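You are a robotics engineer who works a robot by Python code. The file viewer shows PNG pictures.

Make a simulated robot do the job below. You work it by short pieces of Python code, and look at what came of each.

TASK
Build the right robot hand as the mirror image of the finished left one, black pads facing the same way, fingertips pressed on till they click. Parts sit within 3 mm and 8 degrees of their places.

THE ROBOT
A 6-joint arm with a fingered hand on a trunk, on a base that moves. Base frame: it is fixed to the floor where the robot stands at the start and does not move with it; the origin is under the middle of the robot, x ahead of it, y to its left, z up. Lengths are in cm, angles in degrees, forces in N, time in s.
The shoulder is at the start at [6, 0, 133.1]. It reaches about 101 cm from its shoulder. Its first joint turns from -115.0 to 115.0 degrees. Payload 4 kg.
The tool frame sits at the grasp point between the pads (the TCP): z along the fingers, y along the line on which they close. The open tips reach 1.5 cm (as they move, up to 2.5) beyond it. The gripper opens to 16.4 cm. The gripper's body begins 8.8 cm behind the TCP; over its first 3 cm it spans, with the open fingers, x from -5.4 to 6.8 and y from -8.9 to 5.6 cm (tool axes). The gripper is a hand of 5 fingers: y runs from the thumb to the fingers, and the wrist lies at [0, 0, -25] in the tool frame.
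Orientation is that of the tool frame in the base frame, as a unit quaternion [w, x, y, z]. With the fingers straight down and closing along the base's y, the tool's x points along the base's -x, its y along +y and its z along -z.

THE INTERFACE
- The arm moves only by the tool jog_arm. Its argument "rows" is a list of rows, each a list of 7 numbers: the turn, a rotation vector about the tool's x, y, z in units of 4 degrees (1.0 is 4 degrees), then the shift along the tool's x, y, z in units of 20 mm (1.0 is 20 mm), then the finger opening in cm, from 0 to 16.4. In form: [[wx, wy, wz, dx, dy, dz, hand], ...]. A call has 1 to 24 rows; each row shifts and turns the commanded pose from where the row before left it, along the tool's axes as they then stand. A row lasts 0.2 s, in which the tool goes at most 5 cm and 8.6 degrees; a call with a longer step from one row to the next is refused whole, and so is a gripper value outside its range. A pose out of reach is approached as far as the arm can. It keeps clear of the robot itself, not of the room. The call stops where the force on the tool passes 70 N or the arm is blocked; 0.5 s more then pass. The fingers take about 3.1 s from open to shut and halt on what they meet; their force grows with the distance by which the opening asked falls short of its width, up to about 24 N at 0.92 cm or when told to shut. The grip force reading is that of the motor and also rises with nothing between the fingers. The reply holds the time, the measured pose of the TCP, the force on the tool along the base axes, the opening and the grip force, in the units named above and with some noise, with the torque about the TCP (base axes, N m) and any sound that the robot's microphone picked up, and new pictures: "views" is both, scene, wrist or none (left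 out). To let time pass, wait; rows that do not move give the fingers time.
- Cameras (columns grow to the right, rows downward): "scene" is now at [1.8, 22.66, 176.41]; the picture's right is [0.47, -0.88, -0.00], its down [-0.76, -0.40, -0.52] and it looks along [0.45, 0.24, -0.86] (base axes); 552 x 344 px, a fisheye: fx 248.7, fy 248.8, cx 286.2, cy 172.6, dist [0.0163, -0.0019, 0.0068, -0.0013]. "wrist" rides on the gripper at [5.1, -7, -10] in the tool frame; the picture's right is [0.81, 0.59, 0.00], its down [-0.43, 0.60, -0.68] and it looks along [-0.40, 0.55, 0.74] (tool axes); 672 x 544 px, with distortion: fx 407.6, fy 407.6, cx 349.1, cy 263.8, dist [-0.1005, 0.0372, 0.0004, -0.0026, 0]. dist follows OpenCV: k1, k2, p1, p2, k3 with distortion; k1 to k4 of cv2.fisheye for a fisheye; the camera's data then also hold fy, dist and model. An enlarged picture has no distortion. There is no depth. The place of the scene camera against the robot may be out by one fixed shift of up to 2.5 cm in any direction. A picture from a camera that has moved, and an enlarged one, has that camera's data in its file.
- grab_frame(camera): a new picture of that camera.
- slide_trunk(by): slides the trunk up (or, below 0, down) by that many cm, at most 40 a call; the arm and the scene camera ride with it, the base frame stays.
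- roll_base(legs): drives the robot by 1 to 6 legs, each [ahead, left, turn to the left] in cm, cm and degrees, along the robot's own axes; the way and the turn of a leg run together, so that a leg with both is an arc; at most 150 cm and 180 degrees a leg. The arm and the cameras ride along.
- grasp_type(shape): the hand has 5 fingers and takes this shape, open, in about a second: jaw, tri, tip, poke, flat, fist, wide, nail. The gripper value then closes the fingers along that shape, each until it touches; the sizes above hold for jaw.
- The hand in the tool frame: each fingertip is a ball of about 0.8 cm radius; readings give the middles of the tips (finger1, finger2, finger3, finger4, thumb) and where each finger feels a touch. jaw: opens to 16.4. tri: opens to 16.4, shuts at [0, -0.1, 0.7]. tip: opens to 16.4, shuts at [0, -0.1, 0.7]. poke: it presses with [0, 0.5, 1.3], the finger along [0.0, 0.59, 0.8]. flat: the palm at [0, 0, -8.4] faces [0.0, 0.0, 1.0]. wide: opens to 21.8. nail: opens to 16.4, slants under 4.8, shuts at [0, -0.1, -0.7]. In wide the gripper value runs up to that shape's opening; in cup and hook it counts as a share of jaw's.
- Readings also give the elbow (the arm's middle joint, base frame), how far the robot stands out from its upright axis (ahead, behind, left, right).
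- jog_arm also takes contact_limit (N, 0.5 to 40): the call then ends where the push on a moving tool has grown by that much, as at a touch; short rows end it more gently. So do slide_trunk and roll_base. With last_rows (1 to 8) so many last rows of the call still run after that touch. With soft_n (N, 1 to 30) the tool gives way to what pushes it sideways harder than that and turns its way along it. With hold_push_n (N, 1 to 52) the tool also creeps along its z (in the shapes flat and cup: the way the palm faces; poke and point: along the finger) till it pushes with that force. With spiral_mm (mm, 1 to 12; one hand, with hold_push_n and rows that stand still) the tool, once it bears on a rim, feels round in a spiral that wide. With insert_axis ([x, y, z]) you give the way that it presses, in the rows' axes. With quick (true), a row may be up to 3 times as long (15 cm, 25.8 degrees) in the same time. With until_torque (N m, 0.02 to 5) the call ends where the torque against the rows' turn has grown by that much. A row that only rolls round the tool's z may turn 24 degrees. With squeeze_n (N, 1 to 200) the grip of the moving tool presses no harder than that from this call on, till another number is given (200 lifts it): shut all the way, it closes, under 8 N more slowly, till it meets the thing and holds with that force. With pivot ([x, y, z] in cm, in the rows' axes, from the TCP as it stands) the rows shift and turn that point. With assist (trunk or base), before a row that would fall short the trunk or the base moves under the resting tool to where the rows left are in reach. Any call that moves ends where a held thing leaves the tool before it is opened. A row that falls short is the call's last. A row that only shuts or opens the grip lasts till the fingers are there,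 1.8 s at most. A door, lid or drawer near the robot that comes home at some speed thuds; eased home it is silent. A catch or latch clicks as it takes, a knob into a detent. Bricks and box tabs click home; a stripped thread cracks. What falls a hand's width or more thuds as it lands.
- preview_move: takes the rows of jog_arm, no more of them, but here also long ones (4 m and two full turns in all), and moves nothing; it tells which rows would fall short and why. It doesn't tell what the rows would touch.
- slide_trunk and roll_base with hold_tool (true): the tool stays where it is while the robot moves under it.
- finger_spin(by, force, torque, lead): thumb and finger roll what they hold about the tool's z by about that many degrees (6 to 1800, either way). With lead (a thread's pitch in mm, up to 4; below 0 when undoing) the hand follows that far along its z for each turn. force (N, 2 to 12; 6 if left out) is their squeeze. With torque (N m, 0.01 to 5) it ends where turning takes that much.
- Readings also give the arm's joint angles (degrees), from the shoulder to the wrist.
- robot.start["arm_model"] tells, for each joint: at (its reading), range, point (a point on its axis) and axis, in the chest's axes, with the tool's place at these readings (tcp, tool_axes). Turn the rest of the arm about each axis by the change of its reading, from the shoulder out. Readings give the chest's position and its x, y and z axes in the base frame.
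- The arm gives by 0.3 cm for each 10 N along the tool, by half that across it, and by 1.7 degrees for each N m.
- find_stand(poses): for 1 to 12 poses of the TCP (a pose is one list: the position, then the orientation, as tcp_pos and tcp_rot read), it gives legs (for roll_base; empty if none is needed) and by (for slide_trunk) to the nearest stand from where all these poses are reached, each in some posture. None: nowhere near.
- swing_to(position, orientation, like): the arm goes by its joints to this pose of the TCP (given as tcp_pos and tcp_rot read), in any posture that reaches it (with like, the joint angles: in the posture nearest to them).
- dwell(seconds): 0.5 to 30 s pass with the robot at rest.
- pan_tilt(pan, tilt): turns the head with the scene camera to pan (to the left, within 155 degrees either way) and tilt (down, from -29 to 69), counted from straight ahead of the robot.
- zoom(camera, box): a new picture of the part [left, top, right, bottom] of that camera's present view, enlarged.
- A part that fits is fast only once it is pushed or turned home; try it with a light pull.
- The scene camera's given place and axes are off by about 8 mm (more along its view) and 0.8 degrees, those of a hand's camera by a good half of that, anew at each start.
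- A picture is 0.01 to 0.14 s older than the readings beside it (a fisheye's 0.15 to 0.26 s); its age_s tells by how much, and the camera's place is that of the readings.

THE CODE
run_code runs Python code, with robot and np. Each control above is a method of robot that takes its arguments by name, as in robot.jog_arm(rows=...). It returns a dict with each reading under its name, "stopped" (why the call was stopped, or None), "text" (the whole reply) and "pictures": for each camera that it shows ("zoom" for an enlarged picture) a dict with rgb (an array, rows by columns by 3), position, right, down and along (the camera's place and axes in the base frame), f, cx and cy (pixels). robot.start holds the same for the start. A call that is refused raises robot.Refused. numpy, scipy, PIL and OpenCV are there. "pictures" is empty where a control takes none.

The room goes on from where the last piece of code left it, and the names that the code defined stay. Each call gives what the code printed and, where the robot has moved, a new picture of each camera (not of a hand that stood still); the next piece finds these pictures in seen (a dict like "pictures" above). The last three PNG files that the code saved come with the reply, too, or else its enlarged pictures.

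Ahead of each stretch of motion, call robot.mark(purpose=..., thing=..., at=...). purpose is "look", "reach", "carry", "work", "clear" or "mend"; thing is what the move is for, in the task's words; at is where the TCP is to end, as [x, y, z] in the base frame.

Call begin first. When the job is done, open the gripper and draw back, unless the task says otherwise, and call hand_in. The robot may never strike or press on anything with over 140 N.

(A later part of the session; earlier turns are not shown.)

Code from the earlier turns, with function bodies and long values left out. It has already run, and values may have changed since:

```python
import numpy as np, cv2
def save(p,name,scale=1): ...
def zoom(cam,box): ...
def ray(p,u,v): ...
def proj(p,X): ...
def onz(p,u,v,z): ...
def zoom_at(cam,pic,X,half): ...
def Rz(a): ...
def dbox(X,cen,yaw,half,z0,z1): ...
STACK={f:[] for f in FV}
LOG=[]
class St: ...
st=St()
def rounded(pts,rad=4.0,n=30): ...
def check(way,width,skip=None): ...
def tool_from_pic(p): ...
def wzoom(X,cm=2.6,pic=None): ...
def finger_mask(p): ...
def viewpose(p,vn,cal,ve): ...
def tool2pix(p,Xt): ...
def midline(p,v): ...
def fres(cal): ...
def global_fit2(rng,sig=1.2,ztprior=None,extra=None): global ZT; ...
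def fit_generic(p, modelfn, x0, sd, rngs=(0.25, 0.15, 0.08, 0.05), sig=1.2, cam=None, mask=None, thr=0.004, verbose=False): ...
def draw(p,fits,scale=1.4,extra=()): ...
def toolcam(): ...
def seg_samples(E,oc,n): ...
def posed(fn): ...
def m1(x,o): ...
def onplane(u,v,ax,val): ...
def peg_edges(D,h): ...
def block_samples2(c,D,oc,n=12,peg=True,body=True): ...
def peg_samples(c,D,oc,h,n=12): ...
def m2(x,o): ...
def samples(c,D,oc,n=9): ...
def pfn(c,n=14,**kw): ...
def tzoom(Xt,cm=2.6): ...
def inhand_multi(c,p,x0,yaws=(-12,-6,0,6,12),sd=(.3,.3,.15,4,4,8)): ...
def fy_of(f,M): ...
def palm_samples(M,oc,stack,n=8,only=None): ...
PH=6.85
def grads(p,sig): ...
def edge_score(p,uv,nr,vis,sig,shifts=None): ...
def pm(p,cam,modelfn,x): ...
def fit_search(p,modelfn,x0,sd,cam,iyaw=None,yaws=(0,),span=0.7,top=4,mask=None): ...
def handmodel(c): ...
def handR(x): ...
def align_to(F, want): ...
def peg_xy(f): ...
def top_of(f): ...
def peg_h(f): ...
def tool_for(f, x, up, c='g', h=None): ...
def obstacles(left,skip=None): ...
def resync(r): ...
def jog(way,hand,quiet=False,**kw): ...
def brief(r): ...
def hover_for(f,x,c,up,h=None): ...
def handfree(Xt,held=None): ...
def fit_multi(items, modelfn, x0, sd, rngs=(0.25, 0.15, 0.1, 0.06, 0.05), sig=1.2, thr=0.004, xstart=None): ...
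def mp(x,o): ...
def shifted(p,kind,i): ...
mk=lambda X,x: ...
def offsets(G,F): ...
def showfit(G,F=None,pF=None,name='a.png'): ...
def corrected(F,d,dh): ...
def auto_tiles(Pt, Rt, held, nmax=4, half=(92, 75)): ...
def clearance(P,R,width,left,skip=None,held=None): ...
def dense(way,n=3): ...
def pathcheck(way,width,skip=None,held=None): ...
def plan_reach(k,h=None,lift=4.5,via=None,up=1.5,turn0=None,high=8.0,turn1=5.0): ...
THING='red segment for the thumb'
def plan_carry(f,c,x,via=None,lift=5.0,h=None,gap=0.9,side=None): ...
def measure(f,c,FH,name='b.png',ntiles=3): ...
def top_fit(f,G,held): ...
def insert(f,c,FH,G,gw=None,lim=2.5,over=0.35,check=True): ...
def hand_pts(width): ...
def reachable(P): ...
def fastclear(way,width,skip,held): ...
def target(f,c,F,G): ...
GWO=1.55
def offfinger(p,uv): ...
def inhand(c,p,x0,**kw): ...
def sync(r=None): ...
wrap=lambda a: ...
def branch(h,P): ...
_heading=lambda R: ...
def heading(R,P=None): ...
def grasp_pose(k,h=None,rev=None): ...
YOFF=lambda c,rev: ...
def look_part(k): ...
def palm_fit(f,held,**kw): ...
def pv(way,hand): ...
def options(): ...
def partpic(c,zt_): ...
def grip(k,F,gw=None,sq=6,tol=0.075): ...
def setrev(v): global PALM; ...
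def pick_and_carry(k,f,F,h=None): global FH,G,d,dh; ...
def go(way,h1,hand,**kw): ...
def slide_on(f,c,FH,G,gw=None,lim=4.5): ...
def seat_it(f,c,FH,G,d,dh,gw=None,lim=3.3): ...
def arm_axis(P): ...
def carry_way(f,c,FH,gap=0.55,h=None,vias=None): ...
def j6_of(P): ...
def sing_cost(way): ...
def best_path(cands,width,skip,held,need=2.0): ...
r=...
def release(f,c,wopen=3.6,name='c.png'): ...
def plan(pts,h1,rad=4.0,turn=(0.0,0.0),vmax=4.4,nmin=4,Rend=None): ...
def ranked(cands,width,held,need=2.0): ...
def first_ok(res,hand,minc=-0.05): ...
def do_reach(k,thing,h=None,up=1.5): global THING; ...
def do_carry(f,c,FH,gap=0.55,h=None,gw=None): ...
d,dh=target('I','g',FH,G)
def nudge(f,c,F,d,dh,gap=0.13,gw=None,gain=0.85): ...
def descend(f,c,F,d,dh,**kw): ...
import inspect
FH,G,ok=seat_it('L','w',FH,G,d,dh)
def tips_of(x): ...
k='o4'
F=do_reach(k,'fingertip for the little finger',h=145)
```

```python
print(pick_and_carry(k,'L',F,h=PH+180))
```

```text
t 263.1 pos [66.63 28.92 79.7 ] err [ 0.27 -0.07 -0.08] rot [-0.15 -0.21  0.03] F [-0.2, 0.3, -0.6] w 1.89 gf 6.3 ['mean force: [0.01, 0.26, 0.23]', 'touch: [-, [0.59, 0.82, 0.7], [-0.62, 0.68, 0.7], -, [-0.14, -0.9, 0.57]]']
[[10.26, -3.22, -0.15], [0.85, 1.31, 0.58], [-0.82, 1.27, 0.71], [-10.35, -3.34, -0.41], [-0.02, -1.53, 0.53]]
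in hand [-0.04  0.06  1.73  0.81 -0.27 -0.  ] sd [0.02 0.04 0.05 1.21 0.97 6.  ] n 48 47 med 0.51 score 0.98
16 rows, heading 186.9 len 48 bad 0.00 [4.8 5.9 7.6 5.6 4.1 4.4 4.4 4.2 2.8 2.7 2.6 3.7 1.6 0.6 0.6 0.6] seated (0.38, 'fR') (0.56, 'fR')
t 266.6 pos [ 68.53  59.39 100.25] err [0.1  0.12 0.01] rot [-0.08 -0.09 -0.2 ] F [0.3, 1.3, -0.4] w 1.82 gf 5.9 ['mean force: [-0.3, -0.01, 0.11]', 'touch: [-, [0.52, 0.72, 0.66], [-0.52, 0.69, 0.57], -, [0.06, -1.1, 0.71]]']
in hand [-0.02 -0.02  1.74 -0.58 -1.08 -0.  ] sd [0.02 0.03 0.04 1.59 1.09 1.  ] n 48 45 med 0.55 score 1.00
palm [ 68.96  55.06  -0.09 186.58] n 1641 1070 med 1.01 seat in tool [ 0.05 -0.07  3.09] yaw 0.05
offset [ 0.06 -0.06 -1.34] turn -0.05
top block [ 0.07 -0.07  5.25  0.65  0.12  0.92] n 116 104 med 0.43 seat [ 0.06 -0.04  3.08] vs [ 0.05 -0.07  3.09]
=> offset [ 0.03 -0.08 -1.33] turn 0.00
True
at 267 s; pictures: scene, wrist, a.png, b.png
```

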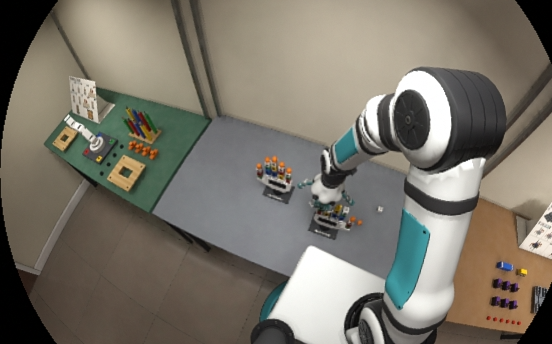

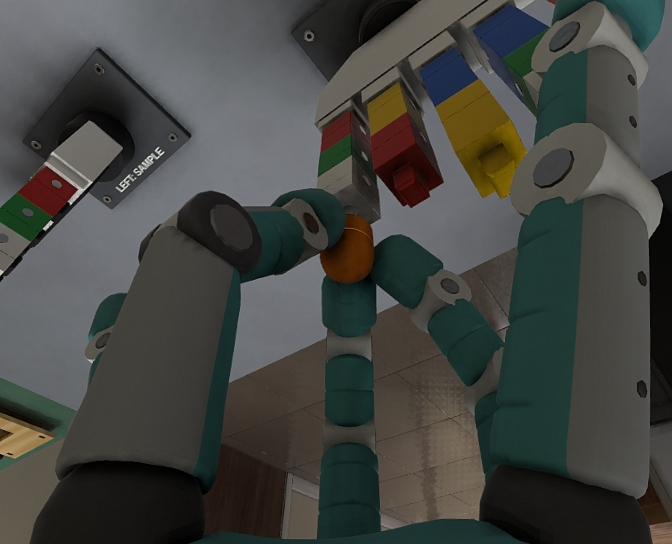

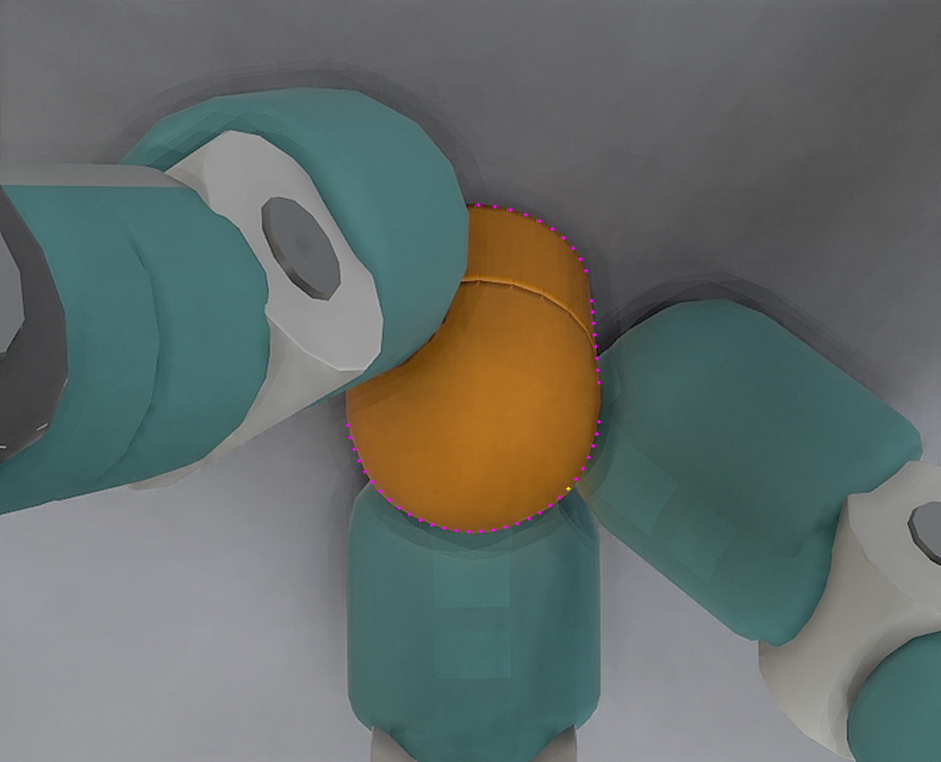

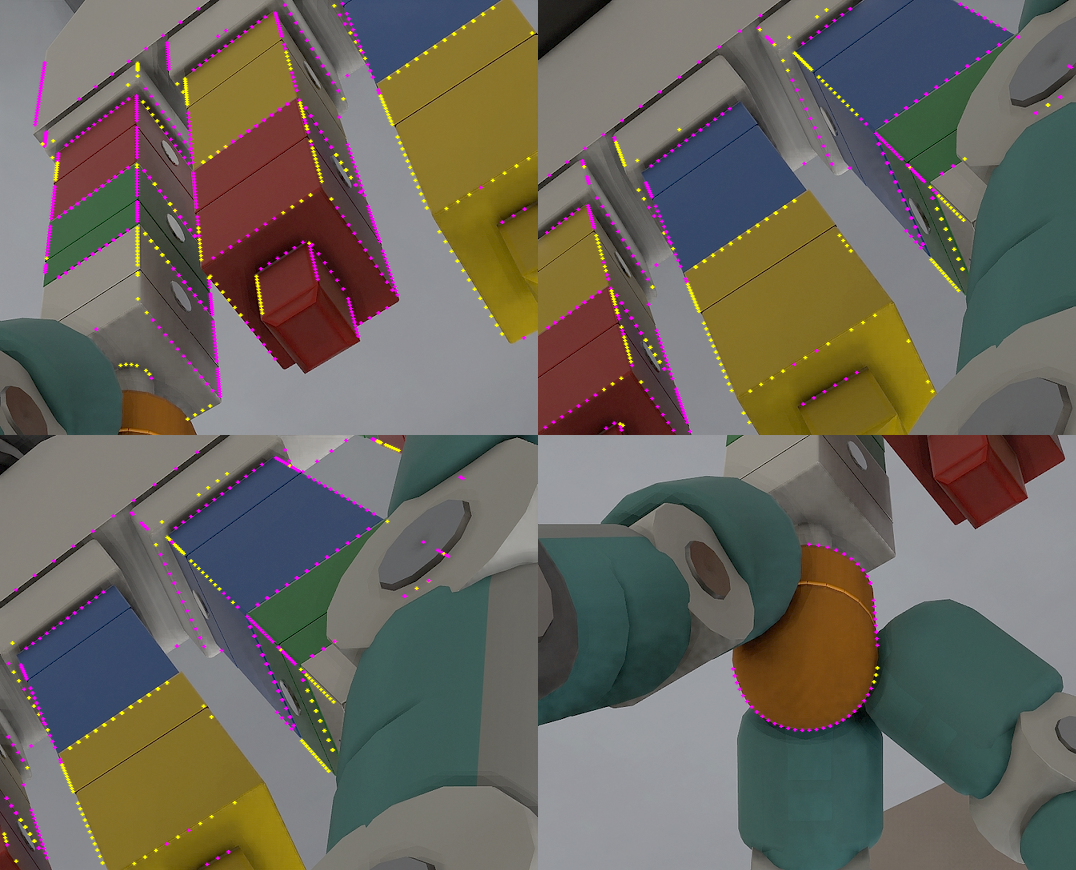

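```python
for x in LOG[-3:]:
    rr_=x if isinstance(x,dict) else [y for y in x if isinstance(y,dict)][0]
    print(rr_['t'],rr_['fingertips'])
for x in LOG[30:37]:
    rr_=x if isinstance(x,dict) else [y for y in x if isinstance(y,dict)][0]
    print(rr_['t'],rr_['fingertips'],rr_['tcp_pos'],rr_['contact_force'],rr_['stopped'])
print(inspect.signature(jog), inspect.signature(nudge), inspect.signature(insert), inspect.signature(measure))
```

```text
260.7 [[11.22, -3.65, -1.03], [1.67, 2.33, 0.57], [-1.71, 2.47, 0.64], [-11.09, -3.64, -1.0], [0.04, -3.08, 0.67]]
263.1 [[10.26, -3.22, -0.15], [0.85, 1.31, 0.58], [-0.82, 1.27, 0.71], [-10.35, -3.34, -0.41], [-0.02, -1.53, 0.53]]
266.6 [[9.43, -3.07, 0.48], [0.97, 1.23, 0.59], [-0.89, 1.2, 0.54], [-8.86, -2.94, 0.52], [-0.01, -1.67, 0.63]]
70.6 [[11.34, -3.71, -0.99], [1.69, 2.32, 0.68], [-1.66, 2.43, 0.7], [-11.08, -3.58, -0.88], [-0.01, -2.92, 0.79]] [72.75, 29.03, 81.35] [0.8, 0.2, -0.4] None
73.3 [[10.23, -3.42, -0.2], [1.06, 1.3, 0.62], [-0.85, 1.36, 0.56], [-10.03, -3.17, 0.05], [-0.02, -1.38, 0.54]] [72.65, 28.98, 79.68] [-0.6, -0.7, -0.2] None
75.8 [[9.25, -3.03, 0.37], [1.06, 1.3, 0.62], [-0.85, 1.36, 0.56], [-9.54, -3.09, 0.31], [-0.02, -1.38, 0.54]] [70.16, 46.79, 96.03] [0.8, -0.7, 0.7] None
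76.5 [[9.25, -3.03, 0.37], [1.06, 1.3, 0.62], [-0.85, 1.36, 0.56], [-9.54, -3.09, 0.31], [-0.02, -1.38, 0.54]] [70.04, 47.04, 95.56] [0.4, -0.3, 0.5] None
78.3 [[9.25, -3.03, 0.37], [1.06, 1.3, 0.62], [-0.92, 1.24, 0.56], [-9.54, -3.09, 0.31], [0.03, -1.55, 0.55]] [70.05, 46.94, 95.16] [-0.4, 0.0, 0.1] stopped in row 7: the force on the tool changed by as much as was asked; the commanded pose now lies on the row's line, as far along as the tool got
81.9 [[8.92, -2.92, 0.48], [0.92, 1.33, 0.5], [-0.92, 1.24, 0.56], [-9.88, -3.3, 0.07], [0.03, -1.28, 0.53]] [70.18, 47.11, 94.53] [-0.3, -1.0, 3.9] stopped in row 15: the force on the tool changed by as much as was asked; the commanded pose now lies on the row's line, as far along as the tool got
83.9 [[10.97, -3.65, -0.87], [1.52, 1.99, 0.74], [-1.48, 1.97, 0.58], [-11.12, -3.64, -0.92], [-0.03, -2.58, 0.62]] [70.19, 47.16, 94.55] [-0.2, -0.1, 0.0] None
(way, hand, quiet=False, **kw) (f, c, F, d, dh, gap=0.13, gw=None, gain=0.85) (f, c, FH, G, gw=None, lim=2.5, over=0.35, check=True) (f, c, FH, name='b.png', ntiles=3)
at 267 s; pictures: none, as the robot has not moved
```

```python
def lower_tip(f):
    global FH,G,d,dh
    if np.hypot(d[0],d[1])>0.1:
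        FH,G=nudge(f,'o',FH,d,dh,gw=GWO); d,dh=target(f,'o',FH,G)
    r,F,G2,Ps=descend(f,'o',FH,d*np.array([0.8,0.8,1]),0,gw=GWO,lim=3,over=0.2)
    sync(); FH=F; G=G2
    return r,Ps
def press_tip(f):
    global FH,G
    P0c=st.P.copy(); robot.mark(purpose='work',thing=THING,at=[float(x) for x in P0c-[0,0,0.6]])
    r=jog([(P0c,st.R)]+[(P0c-np.array([0,0,0.1*i]),st.R) for i in range(1,15)],0.0,contact_limit=16,squeeze_n=20)
    print([l for l in r['text'].split('\n') if 'heard' in l or 'sound' in l])
    return r
print(THING)
r,Ps=lower_tip('L')
```

```text
fingertip for the little finger
t 268.4 pos [68.56 59.25 99.5 ] err [0.11 0.02 0.13] rot [-0.08 -0.09 -0.2 ] F [-0.5, -1.2, 0.4] w 1.85 gf 6.0 ['touch: [-, [0.57, 0.59, 0.75], [-0.59, 0.68, 0.59], -, [0.02, -0.85, 0.62]]', "stopped in row 6: the force on the tool changed by as much as was asked; the commanded pose now lies on the row's line, as far along as the tool got"]
over seat (commanded) 0.47
in hand [-0.05  0.04  1.74 -0.05 -1.57 -0.  ] sd [0.02 0.03 0.04 1.56 1.07 1.  ] n 48 43 med 0.37 score 0.98
palm [ 68.96  54.98   0.12 186.69] n 1313 870 med 1.03 seat in tool [-0.01 -0.01  2.32] yaw 0.01
offset [ 0.06 -0.03 -0.58] turn -0.01
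at 268 s; pictures: scene, wrist, c.png
```

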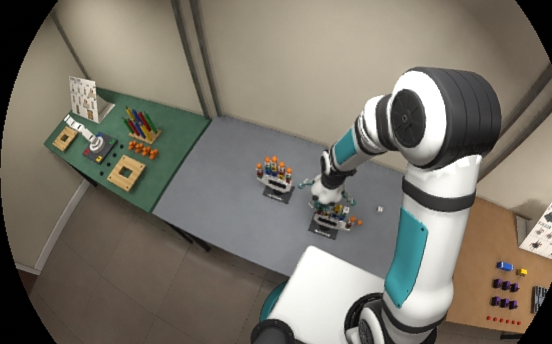

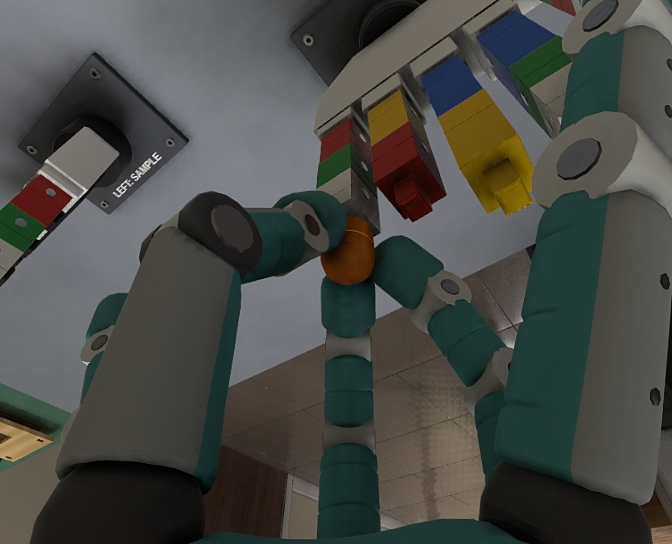

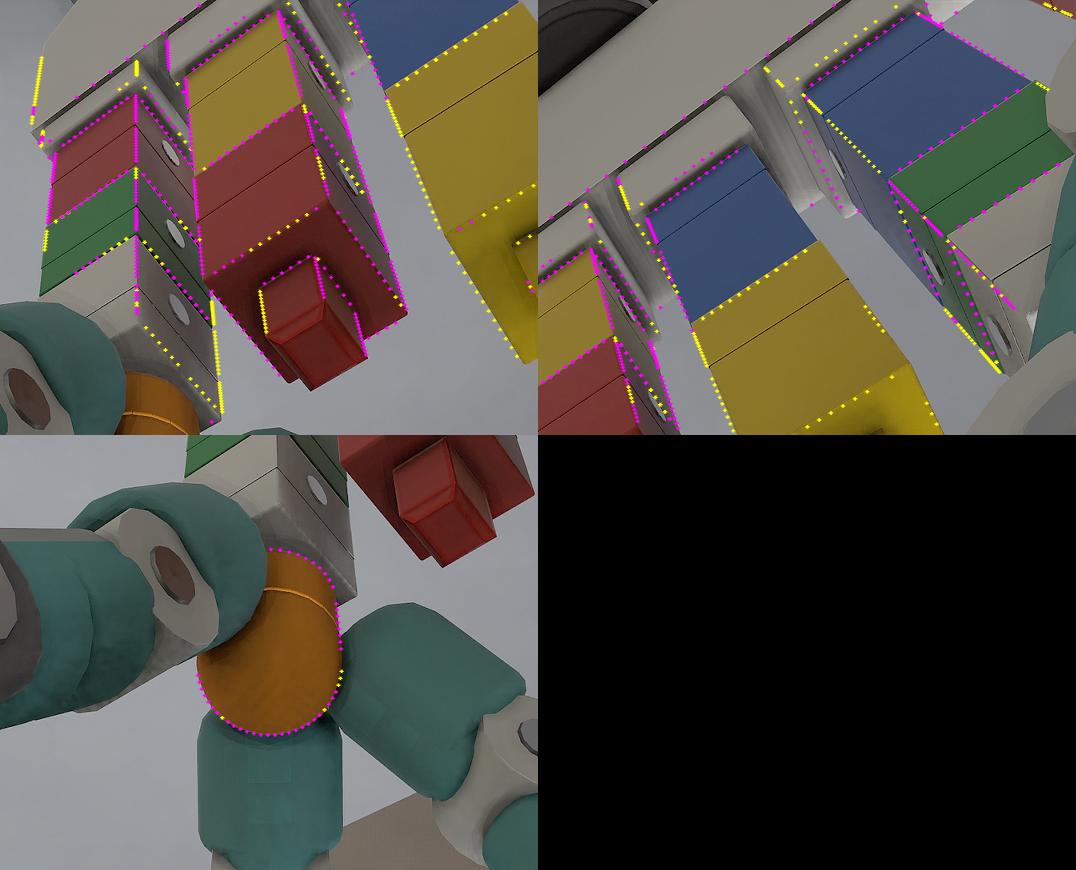

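```python
r=press_tip('L')
FH,G=measure('L','o',FH,'c.png',2)
```

```text
t 272.0 pos [68.5  59.38 98.88] err [-0.01  0.2   0.64] rot [-0.08 -0.09 -0.2 ] F [1.1, -0.3, 4.6] w 1.89 gf 20.6 ['touch: [-, [0.6, 0.66, 0.68], [-0.51, 0.65, 0.58], -, [0.04, -0.87, 0.65]]', 'heard: snap', "stopped in row 15: the force on the tool changed by as much as was asked; the commanded pose now lies on the row's line, as far along as the tool got"]
['heard: snap']
in hand [-0.04  0.08  1.73  0.11  0.94 -0.  ] sd [0.02 0.03 0.04 1.61 1.16 1.  ] n 48 43 med 0.41 score 1.00
palm [ 68.93  55.06  -0.04 186.82] n 1109 771 med 0.93 seat in tool [0.11 0.06 1.71] yaw -0.22
offset [ 0.04 -0.15  0.02] turn 0.22
at 272 s; pictures: scene, wrist, c.png
```

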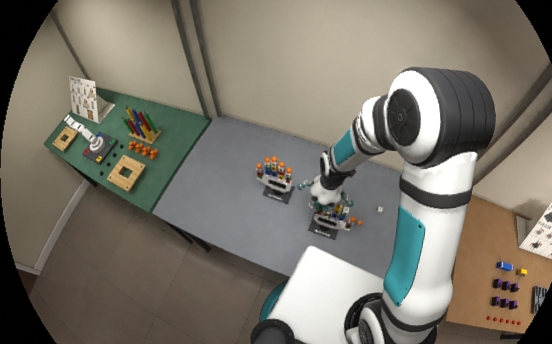

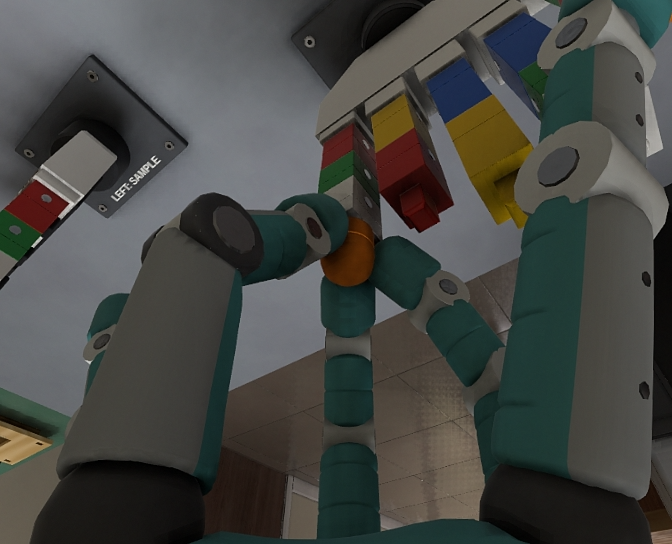

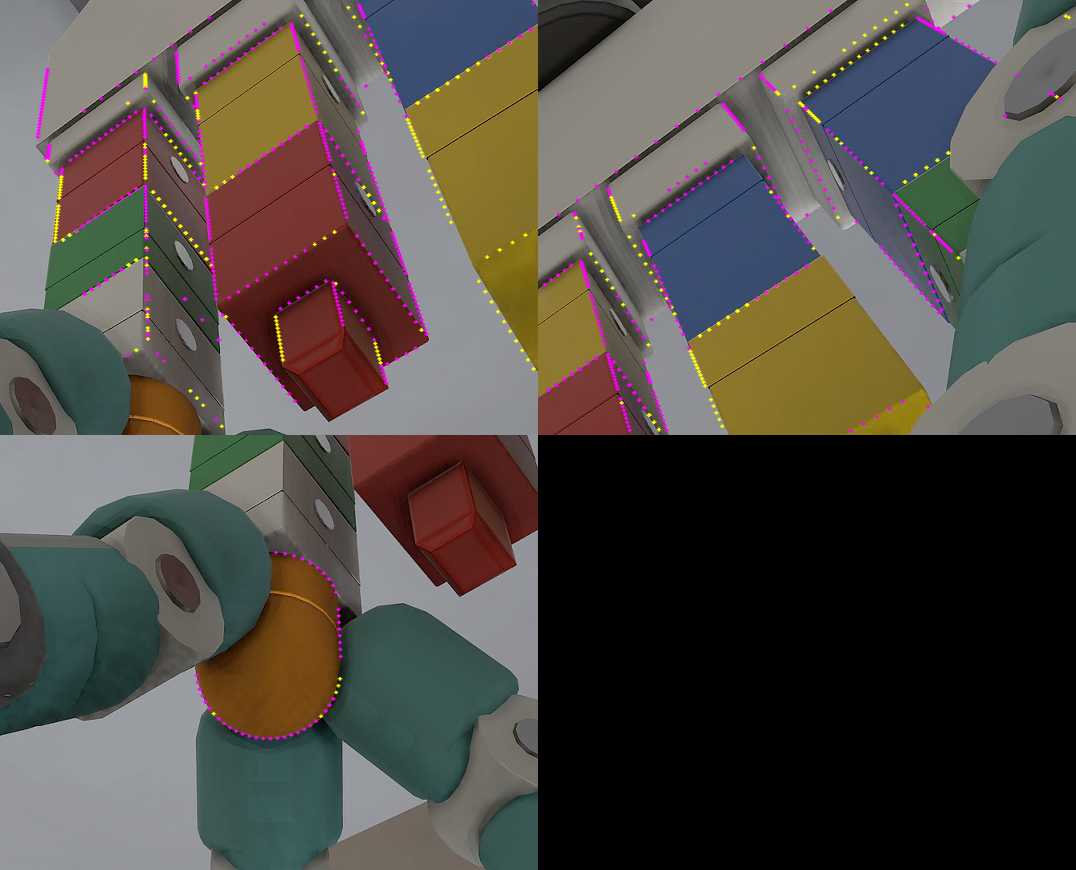

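```python
sync()
release('L','o',wopen=3.4)
sync(); print(st.P, STACK)
setrev(1); k='w2'; F=do_reach(k,'white segment for the ring finger')
if F is not None: print(F['score'])
```

```text
t 273.5 pos [68.59 59.38 98.77] err [ 0.1   0.03 -0.07] rot [-0.08 -0.09 -0.2 ] F [-0.3, 0.1, 0.2] w 3.54 gf 0.1 ['mean force: [0.3, -0.21, 1.57]']
in hand [ 0.    0.01  1.57 -0.32 -0.45 -0.04] sd [0.02 0.03 0.05 1.31 1.1  4.  ] n 66 65 med 0.29 score 0.97
released: seat minus mouth [ 0.07 -0.06  0.03] -9.867747244318714e-10
[68.47 59.35 98.76] {'L': ['r', 'g', 'w', 'o'], 'R': ['y', 'r'], 'M': ['b', 'y'], 'I': ['b', 'g', 'w'], 'T': ['g', 'r', 'w', 'o']}
17 rows, heading 98.2 len 47 bad 0.00 [0.5 2.9 2.9 2.8 3.3 4.3 5.4 6.  6.3 6.3 6.8 9.  9.  2.8 1.3 0.6 0.6] at grasp (4.73, 'o2')
t 277.1 pos [87.1  35.91 81.21] err [ 0.33  0.07 -0.13] rot [0.11 0.12 0.28] F [-0.3, -0.1, -0.5] w 4.37 gf 0.0 []
in hand [ 0.29 -0.03  3.37  0.09 -0.33 -0.55] sd [0.01 0.02 0.03 0.2  0.18 0.21] n 202 189 med 0.62 score 0.93
0.9308604940499604
at 277 s; pictures: scene, wrist, c.png, a.png
```

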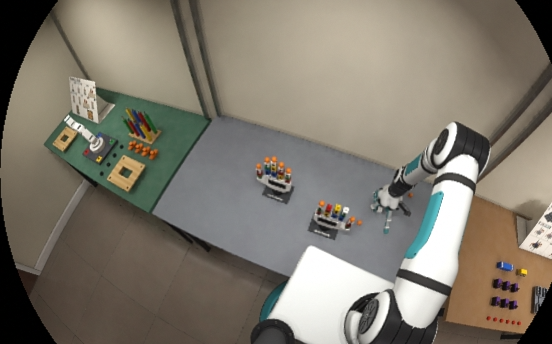

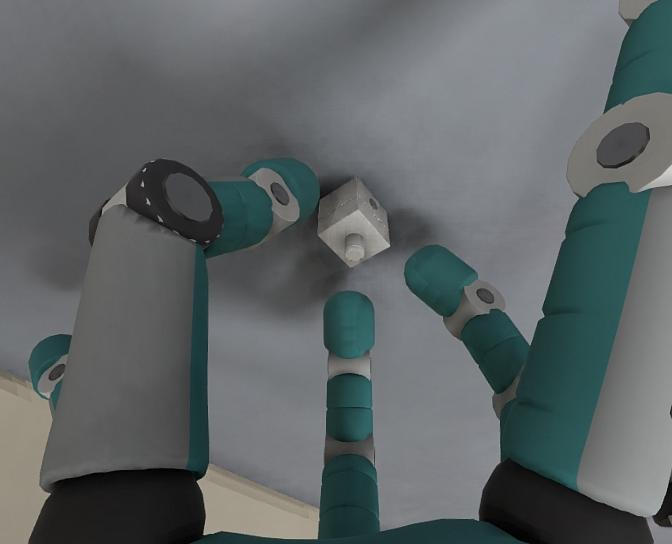

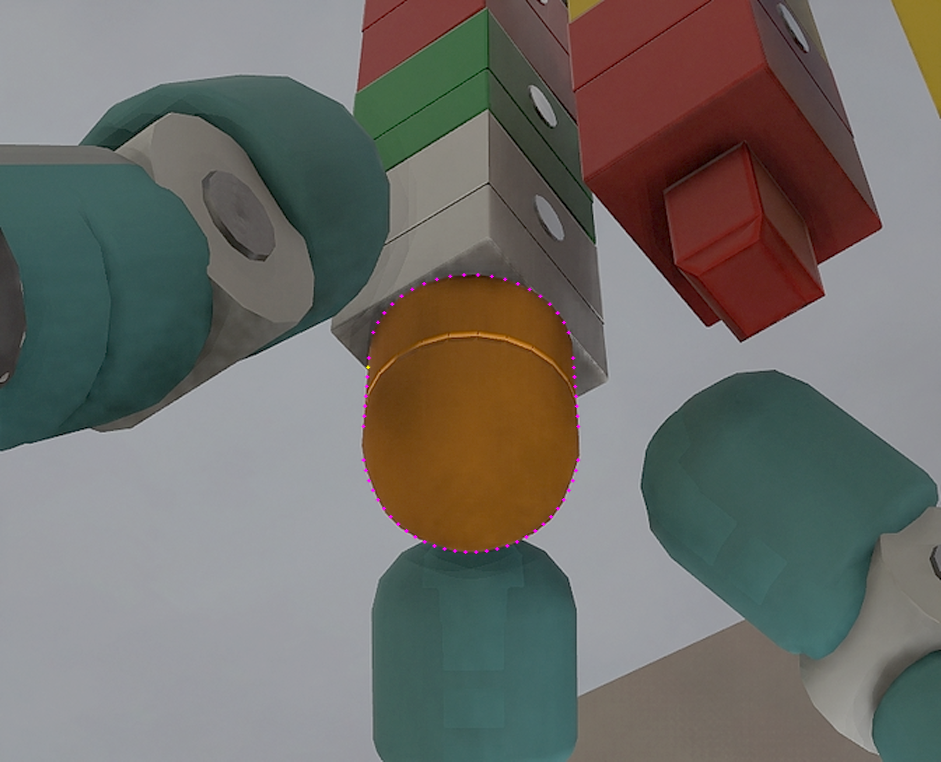

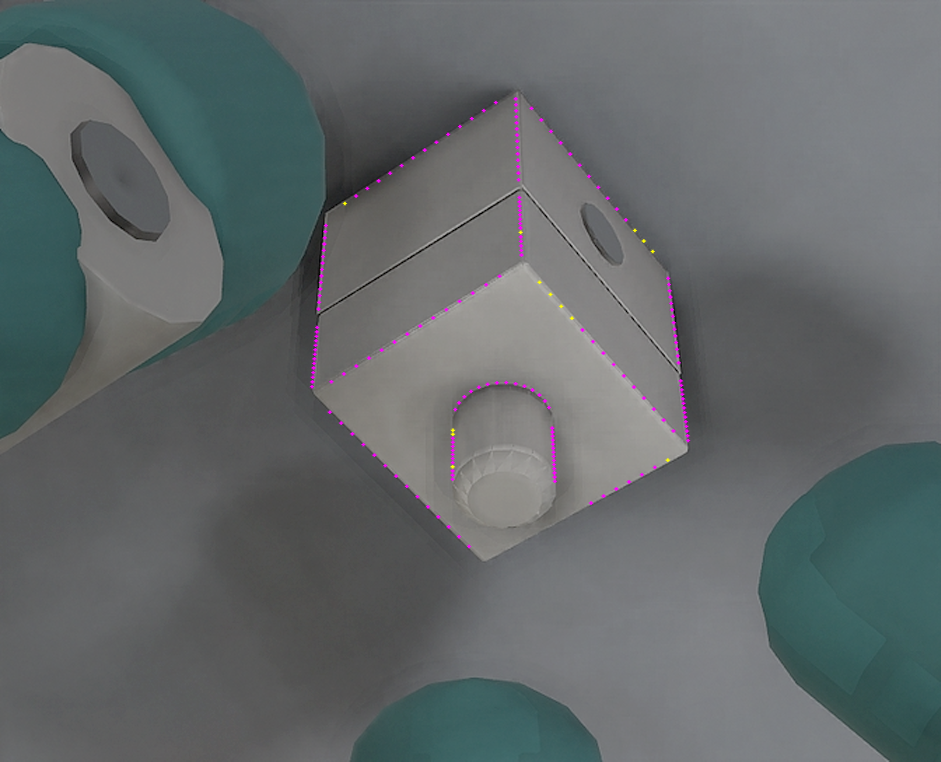

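```python
print(pick_and_carry(k,'R',F))
```

```text
in hand [ 0.05 -0.09  2.   -0.05 -0.22 -0.34] sd [0.01 0.02 0.03 0.22 0.19 0.22] n 184 159 med 0.48 score 0.91
t 280.1 pos [86.84 35.94 79.89] err [ 0.36  0.09 -0.03] rot [0.11 0.12 0.07] F [-0.1, -0.1, 0.2] w 2.26 gf 6.1 ['mean force: [0.26, -0.05, -0.05]', 'touch: [-, [0.84, 0.95, 0.64], [-0.8, 0.92, 0.58], -, [0.01, -1.25, 0.63]]']
[[10.07, -3.33, -0.12], [0.98, 1.43, 0.6], [-1.11, 1.5, 0.58], [-9.9, -3.2, -0.05], [0.0, -1.85, 0.54]]
in hand [-0.07 -0.1   1.95 -0.24  0.48 -1.58] sd [0.02 0.02 0.04 0.4  0.26 0.26] n 142 130 med 0.33 score 0.78
17 rows, heading 185.3 len 43 bad 0.00 [6.1 7.2 8.3 9.  6.2 5.  4.8 4.6 3.7 3.  3.  3.1 2.5 1.  0.5 0.5 0.5] seated (0.08, 'fL') (0.33, 'fL')
t 283.6 pos [ 68.66  56.45 100.96] err [ 0.06 -0.    0.01] rot [ 0.25 -0.07  0.24] F [-0.6, -1.1, 0.3] w 2.26 gf 5.6 ['mean force: [0.05, 0.27, -0.22]', 'touch: [-, [0.82, 0.74, 0.62], [-0.91, 0.89, 0.66], -, [0.03, -1.21, 0.59]]']
in hand [-0.08 -0.15  1.92 -0.29  0.6  -0.66] sd [0.01 0.02 0.03 0.34 0.25 0.3 ] n 146 124 med 0.62 score 0.80
palm [ 68.96  55.06   0.21 186.63] n 1614 1178 med 0.90 seat in tool [-0.07 -0.3   3.67] yaw -1.36
offset [ 0.15  0.01 -1.74] turn 0.70
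top block [-0.07 -0.29  6.45 -0.39 -0.19 -2.17] n 130 119 med 0.60 seat [-0.07 -0.31  3.66] vs [-0.07 -0.3   3.67]
=> offset [ 0.17  0.01 -1.73] turn 0.98
True
at 284 s; pictures: scene, wrist, a.png, b.png
```

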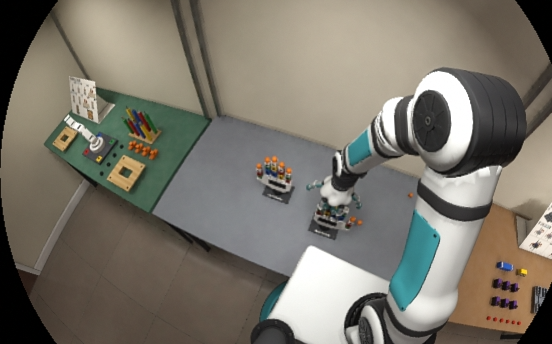

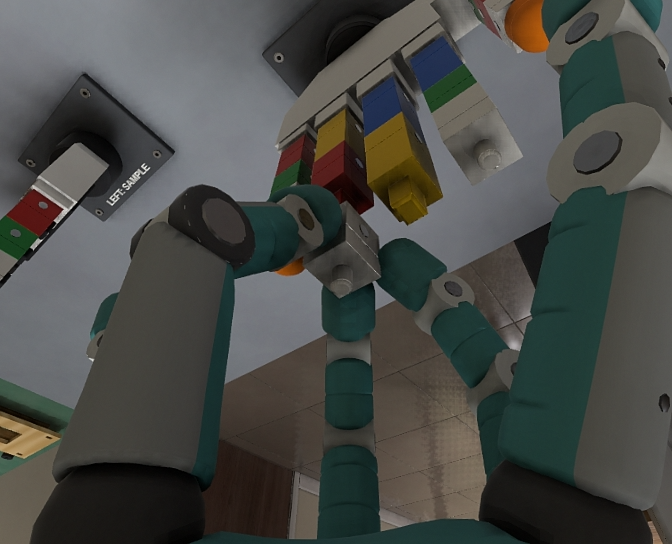

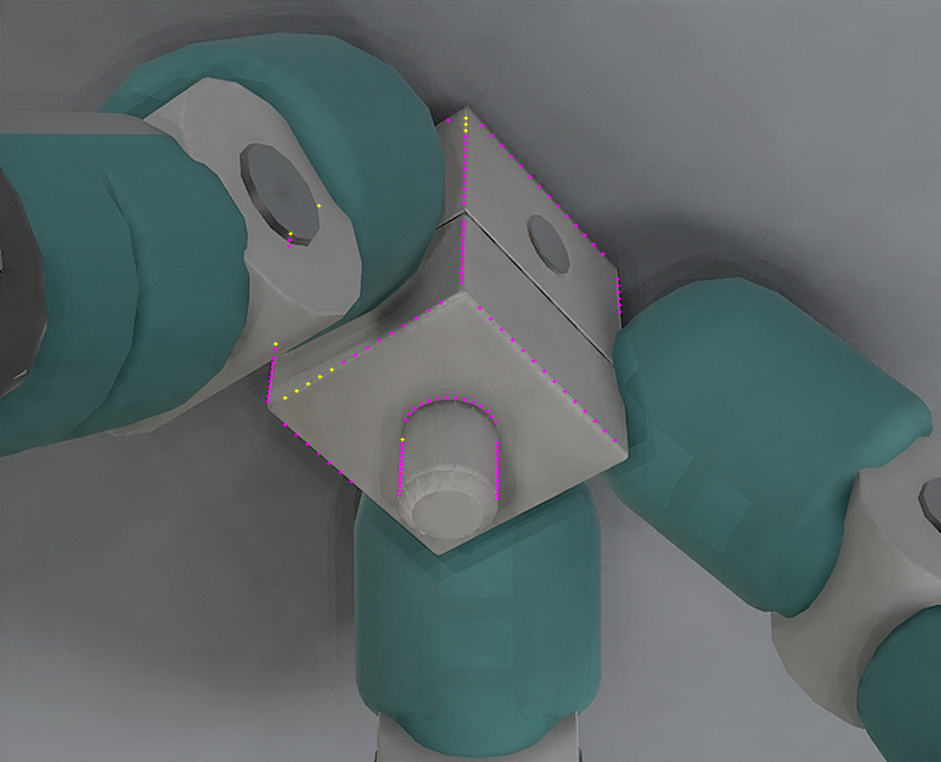

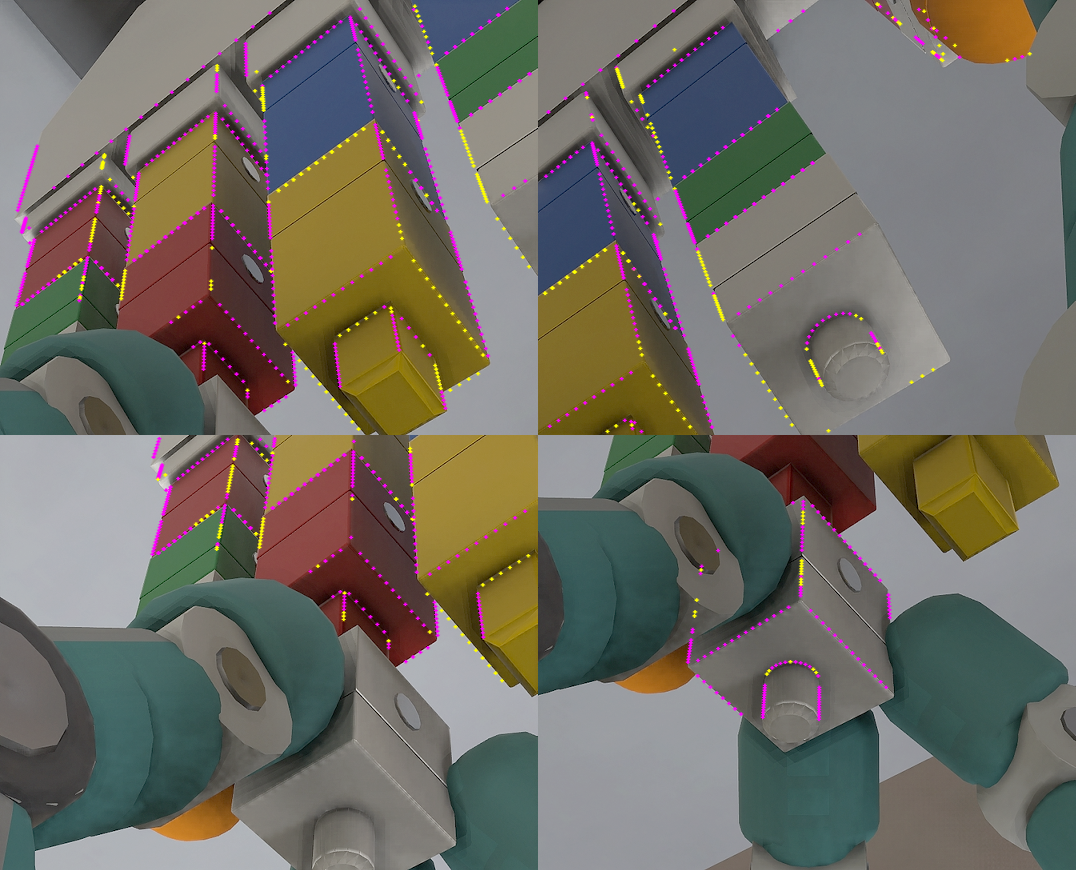

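```python
FH,G,ok=seat_it('R','w',FH,G,d,dh)
print(ok)
if ok: release('R','w',wopen=3.5)
```

```text
t 284.3 pos [ 68.77  56.4  100.68] err [ 0.03 -0.06  0.13] rot [ 0.25 -0.07  0.23] F [-0.6, -0.1, 0.4] w 2.26 gf 6.3 ['mean force: [-0.03, 0.46, 0.13]', 'touch: [-, [0.8, 0.78, 0.58], [-0.91, 0.81, 0.58], -, [-0.05, -1.21, 0.7]]']
in hand [-0.08 -0.15  1.92 -0.3   0.63 -0.69] sd [0.01 0.02 0.03 0.34 0.25 0.3 ] n 147 130 med 0.63 score 0.81
palm [ 68.94  55.03   0.06 186.67] n 1563 1212 med 0.85 seat in tool [-0.06 -0.12  3.28] yaw -0.31
offset [-0.02 -0.02 -1.36] turn -0.38
top block [-0.08 -0.12  6.07 -0.44 -0.16 -1.22] n 98 86 med 0.51 seat [-0.07 -0.14  3.28] vs [-0.06 -0.12  3.28]
=> offset [-0.01 -0.01 -1.37] turn -0.06
t 287.2 pos [68.81 56.31 99.24] err [ 0.07 -0.13  0.22] rot [ 0.25 -0.07  0.23] F [0.3, -0.4, -0.1] w 2.27 gf 6.1 ['touch: [-, [0.85, 0.83, 0.64], [-0.77, 0.9, 0.66], -, [-0.03, -1.27, 0.58]]', "stopped in row 11: the force on the tool changed by as much as was asked; the commanded pose now lies on the row's line, as far along as the tool got"]
over seat (commanded) -0.16
in hand [-0.09 -0.13  1.9  -0.21  0.06 -1.15] sd [0.01 0.02 0.03 0.36 0.25 0.29] n 150 134 med 0.59 score 0.82
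palm [ 68.9   55.09  -0.02 186.38] n 1132 748 med 1.00 seat in tool [-0.09 -0.14  2.04] yaw -0.05
offset [ 0.   -0.   -0.14] turn -1.10
True
t 288.7 pos [68.81 56.3  99.23] err [ 0.07 -0.14  0.21] rot [ 0.25 -0.07  0.07] F [0.0, 0.0, 0.0] w 3.34 gf 0.2 ['mean force: [0.0, 0.05, 0.57]']
in hand [-0.09 -0.16  1.91  0.26  0.27 -1.07] sd [0.01 0.02 0.03 0.35 0.29 0.3 ] n 184 171 med 0.44 score 0.93
released: seat minus mouth [ 0.04  0.04 -0.08] -1.1469222316553473
at 289 s; pictures: scene, wrist, b.png, c.png
```

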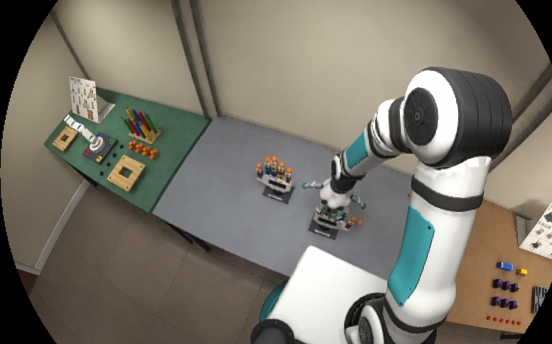

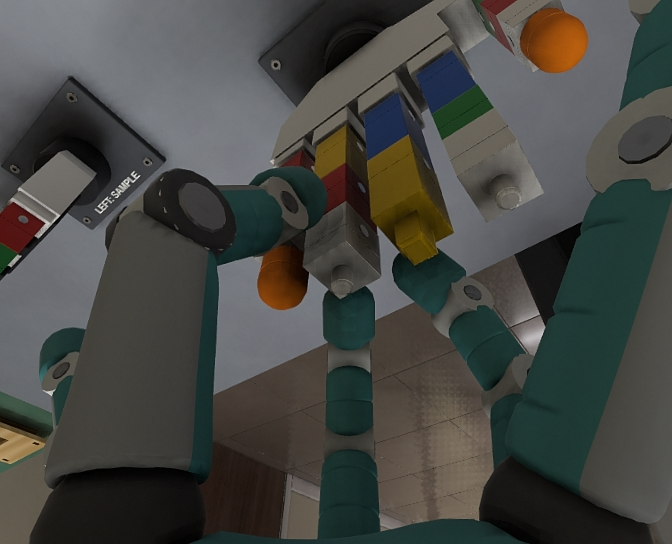

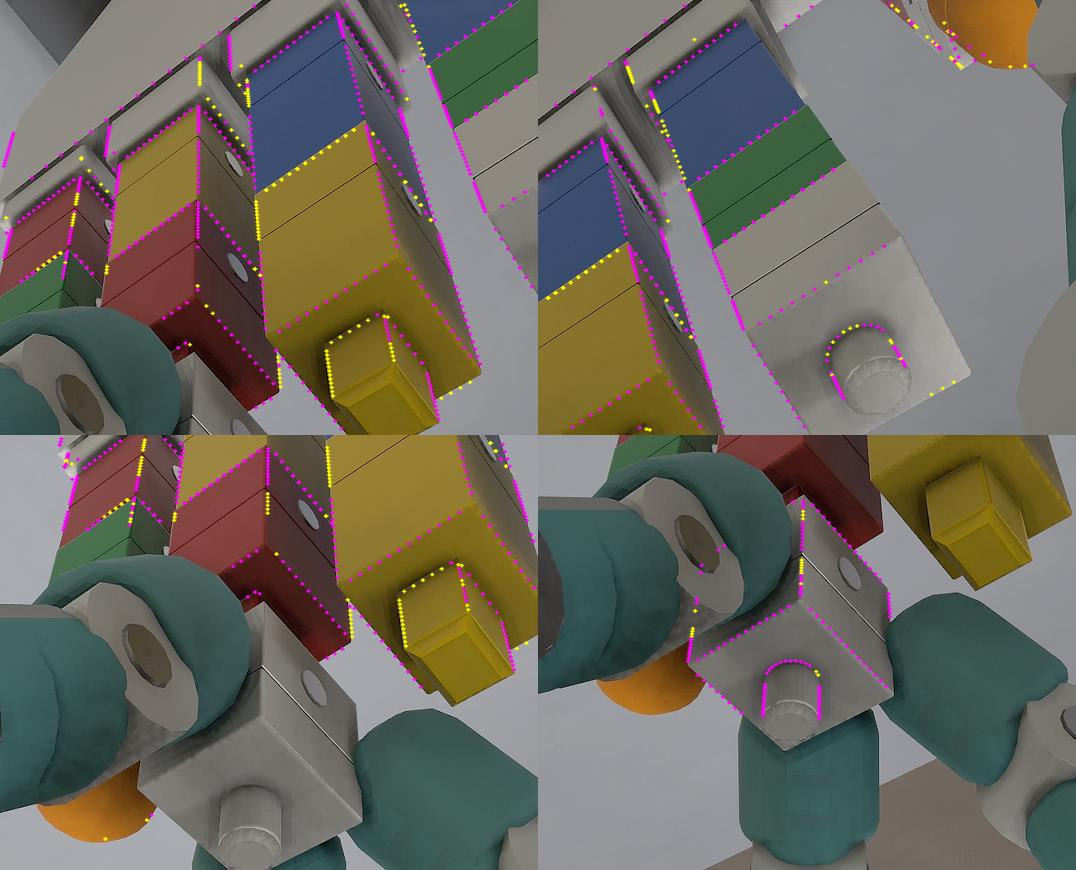

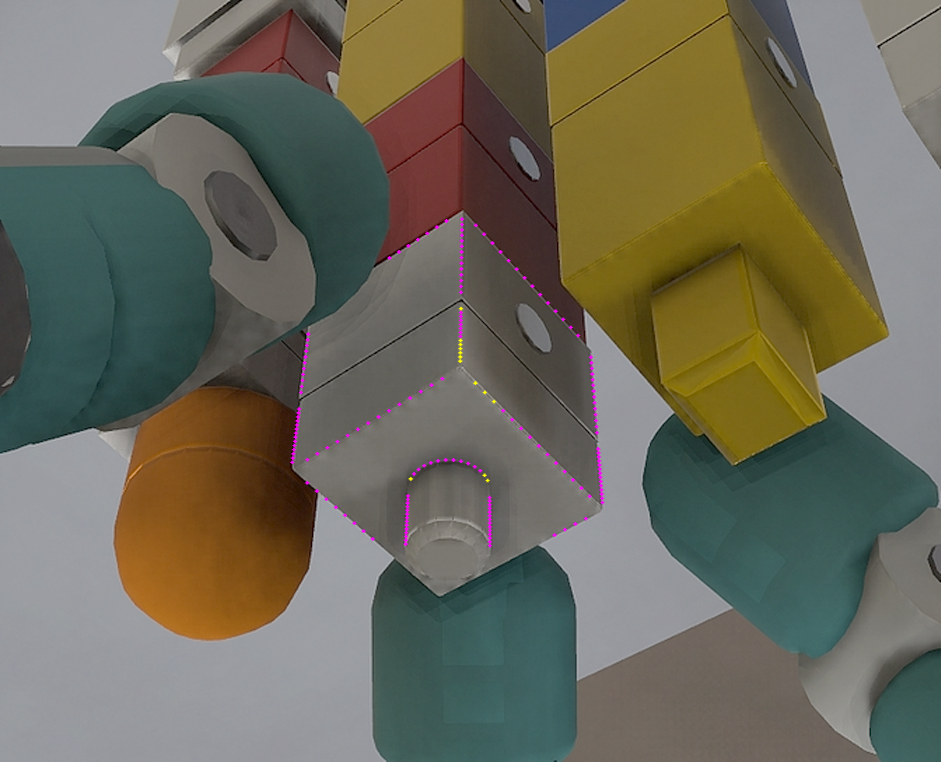

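```python
sync(); print(STACK)
setrev(1); k='w5'; F=do_reach(k,'white segment for the middle finger')
if F is not None: print(F['score'])
```

```text
{'L': ['r', 'g', 'w', 'o'], 'R': ['y', 'r', 'w'], 'M': ['b', 'y'], 'I': ['b', 'g', 'w'], 'T': ['g', 'r', 'w', 'o']}
26 rows, heading 18.3 len 64 bad 0.00 [0.5 2.1 2.3 2.4 2.3 3.2 4.6 5.8 6.8 9.  9.  9.  9.  9.  9.  9.  9.  9.  9.  9.  9.  4.7 2.9 1.3 0.6 0.6] at grasp (7.41, 'o5')
t 294.6 pos [70.94  3.15 81.26] err [ 0.31 -0.05 -0.08] rot [-0.36 -0.3   0.49] F [0.0, -0.3, 2.4] w 4.16 gf 0.0 ['touch: [-, -, -, [-11.31, -3.62, -0.55], -]']
in hand [ 0.12 -0.36  3.46 -0.13  0.12 -0.04] sd [0.01 0.02 0.03 0.2  0.18 0.21] n 181 178 med 0.38 score 0.85
0.8481577408079409
at 295 s; pictures: scene, wrist, a.png
```

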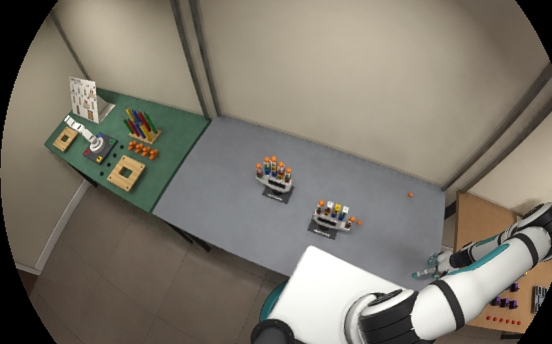

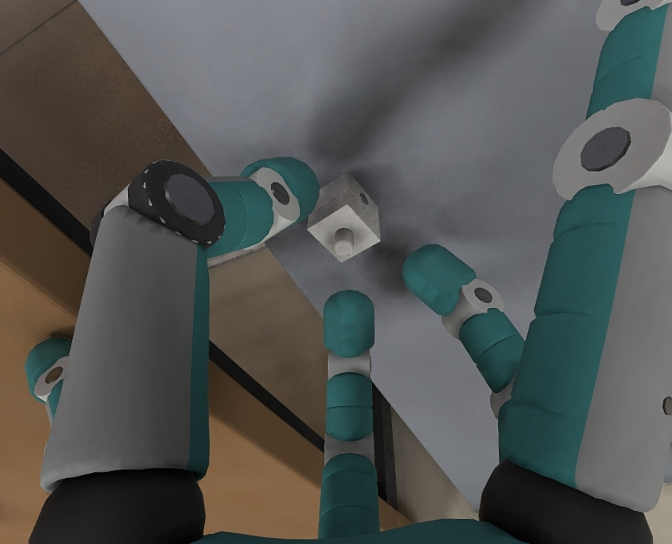

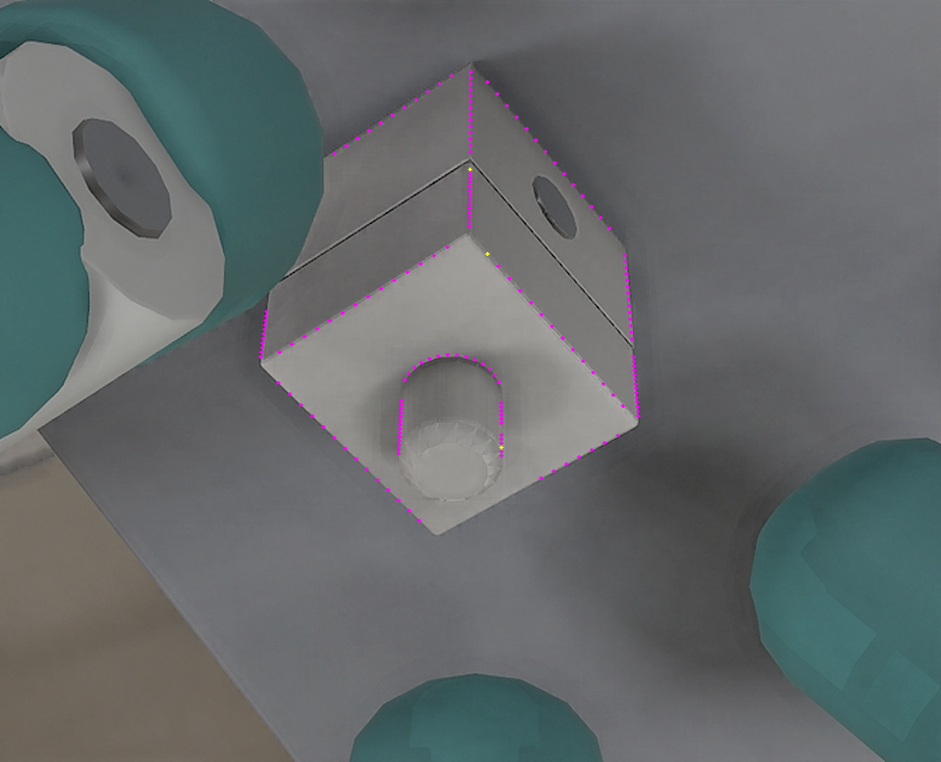

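```python
rr_=LOG[-1] if isinstance(LOG[-1],dict) else [y for y in LOG[-1] if isinstance(y,dict)][0]
print(rr_['text'][:1200])
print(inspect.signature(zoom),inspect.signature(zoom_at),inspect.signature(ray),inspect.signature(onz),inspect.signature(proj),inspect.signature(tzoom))
z1=robot.zoom(camera='wrist',box=[0,200,240,440])['pictures']['zoom']; save(z1['rgb'],'a.png')
z2=robot.zoom(camera='scene',box=[400,180,552,344])['pictures']['zoom']; save(z2['rgb'],'b.png')
print({k_:(v_ if k_!='rgb' else v_.shape) for k_,v_ in z1.items()})
print({k_:(v_ if k_!='rgb' else v_.shape) for k_,v_ in z2.items()})
```

```text
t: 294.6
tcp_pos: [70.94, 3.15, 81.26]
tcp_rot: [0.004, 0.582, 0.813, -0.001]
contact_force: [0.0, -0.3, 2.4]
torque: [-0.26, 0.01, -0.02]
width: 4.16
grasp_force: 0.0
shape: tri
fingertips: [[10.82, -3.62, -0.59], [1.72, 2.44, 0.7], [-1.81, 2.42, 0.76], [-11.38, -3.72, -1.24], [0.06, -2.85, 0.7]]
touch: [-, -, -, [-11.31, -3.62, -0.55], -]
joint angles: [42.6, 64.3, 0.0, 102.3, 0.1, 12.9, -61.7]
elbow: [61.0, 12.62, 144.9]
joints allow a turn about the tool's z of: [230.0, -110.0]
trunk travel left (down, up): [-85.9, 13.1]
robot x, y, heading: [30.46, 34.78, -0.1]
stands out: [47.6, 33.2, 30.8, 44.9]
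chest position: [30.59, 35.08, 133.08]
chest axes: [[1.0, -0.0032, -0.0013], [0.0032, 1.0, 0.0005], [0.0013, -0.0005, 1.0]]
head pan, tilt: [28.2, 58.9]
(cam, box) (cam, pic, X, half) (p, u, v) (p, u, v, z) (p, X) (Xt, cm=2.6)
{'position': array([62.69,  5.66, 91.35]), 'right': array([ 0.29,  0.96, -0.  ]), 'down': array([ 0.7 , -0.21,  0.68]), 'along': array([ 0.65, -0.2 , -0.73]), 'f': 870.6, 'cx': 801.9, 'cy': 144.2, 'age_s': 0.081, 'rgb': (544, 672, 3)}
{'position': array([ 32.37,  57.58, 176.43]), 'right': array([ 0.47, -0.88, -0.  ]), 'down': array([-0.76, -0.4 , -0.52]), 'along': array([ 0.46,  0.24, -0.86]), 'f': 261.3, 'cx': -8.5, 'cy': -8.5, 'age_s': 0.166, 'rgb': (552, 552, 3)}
at 295 s; pictures: a.png, b.png
```

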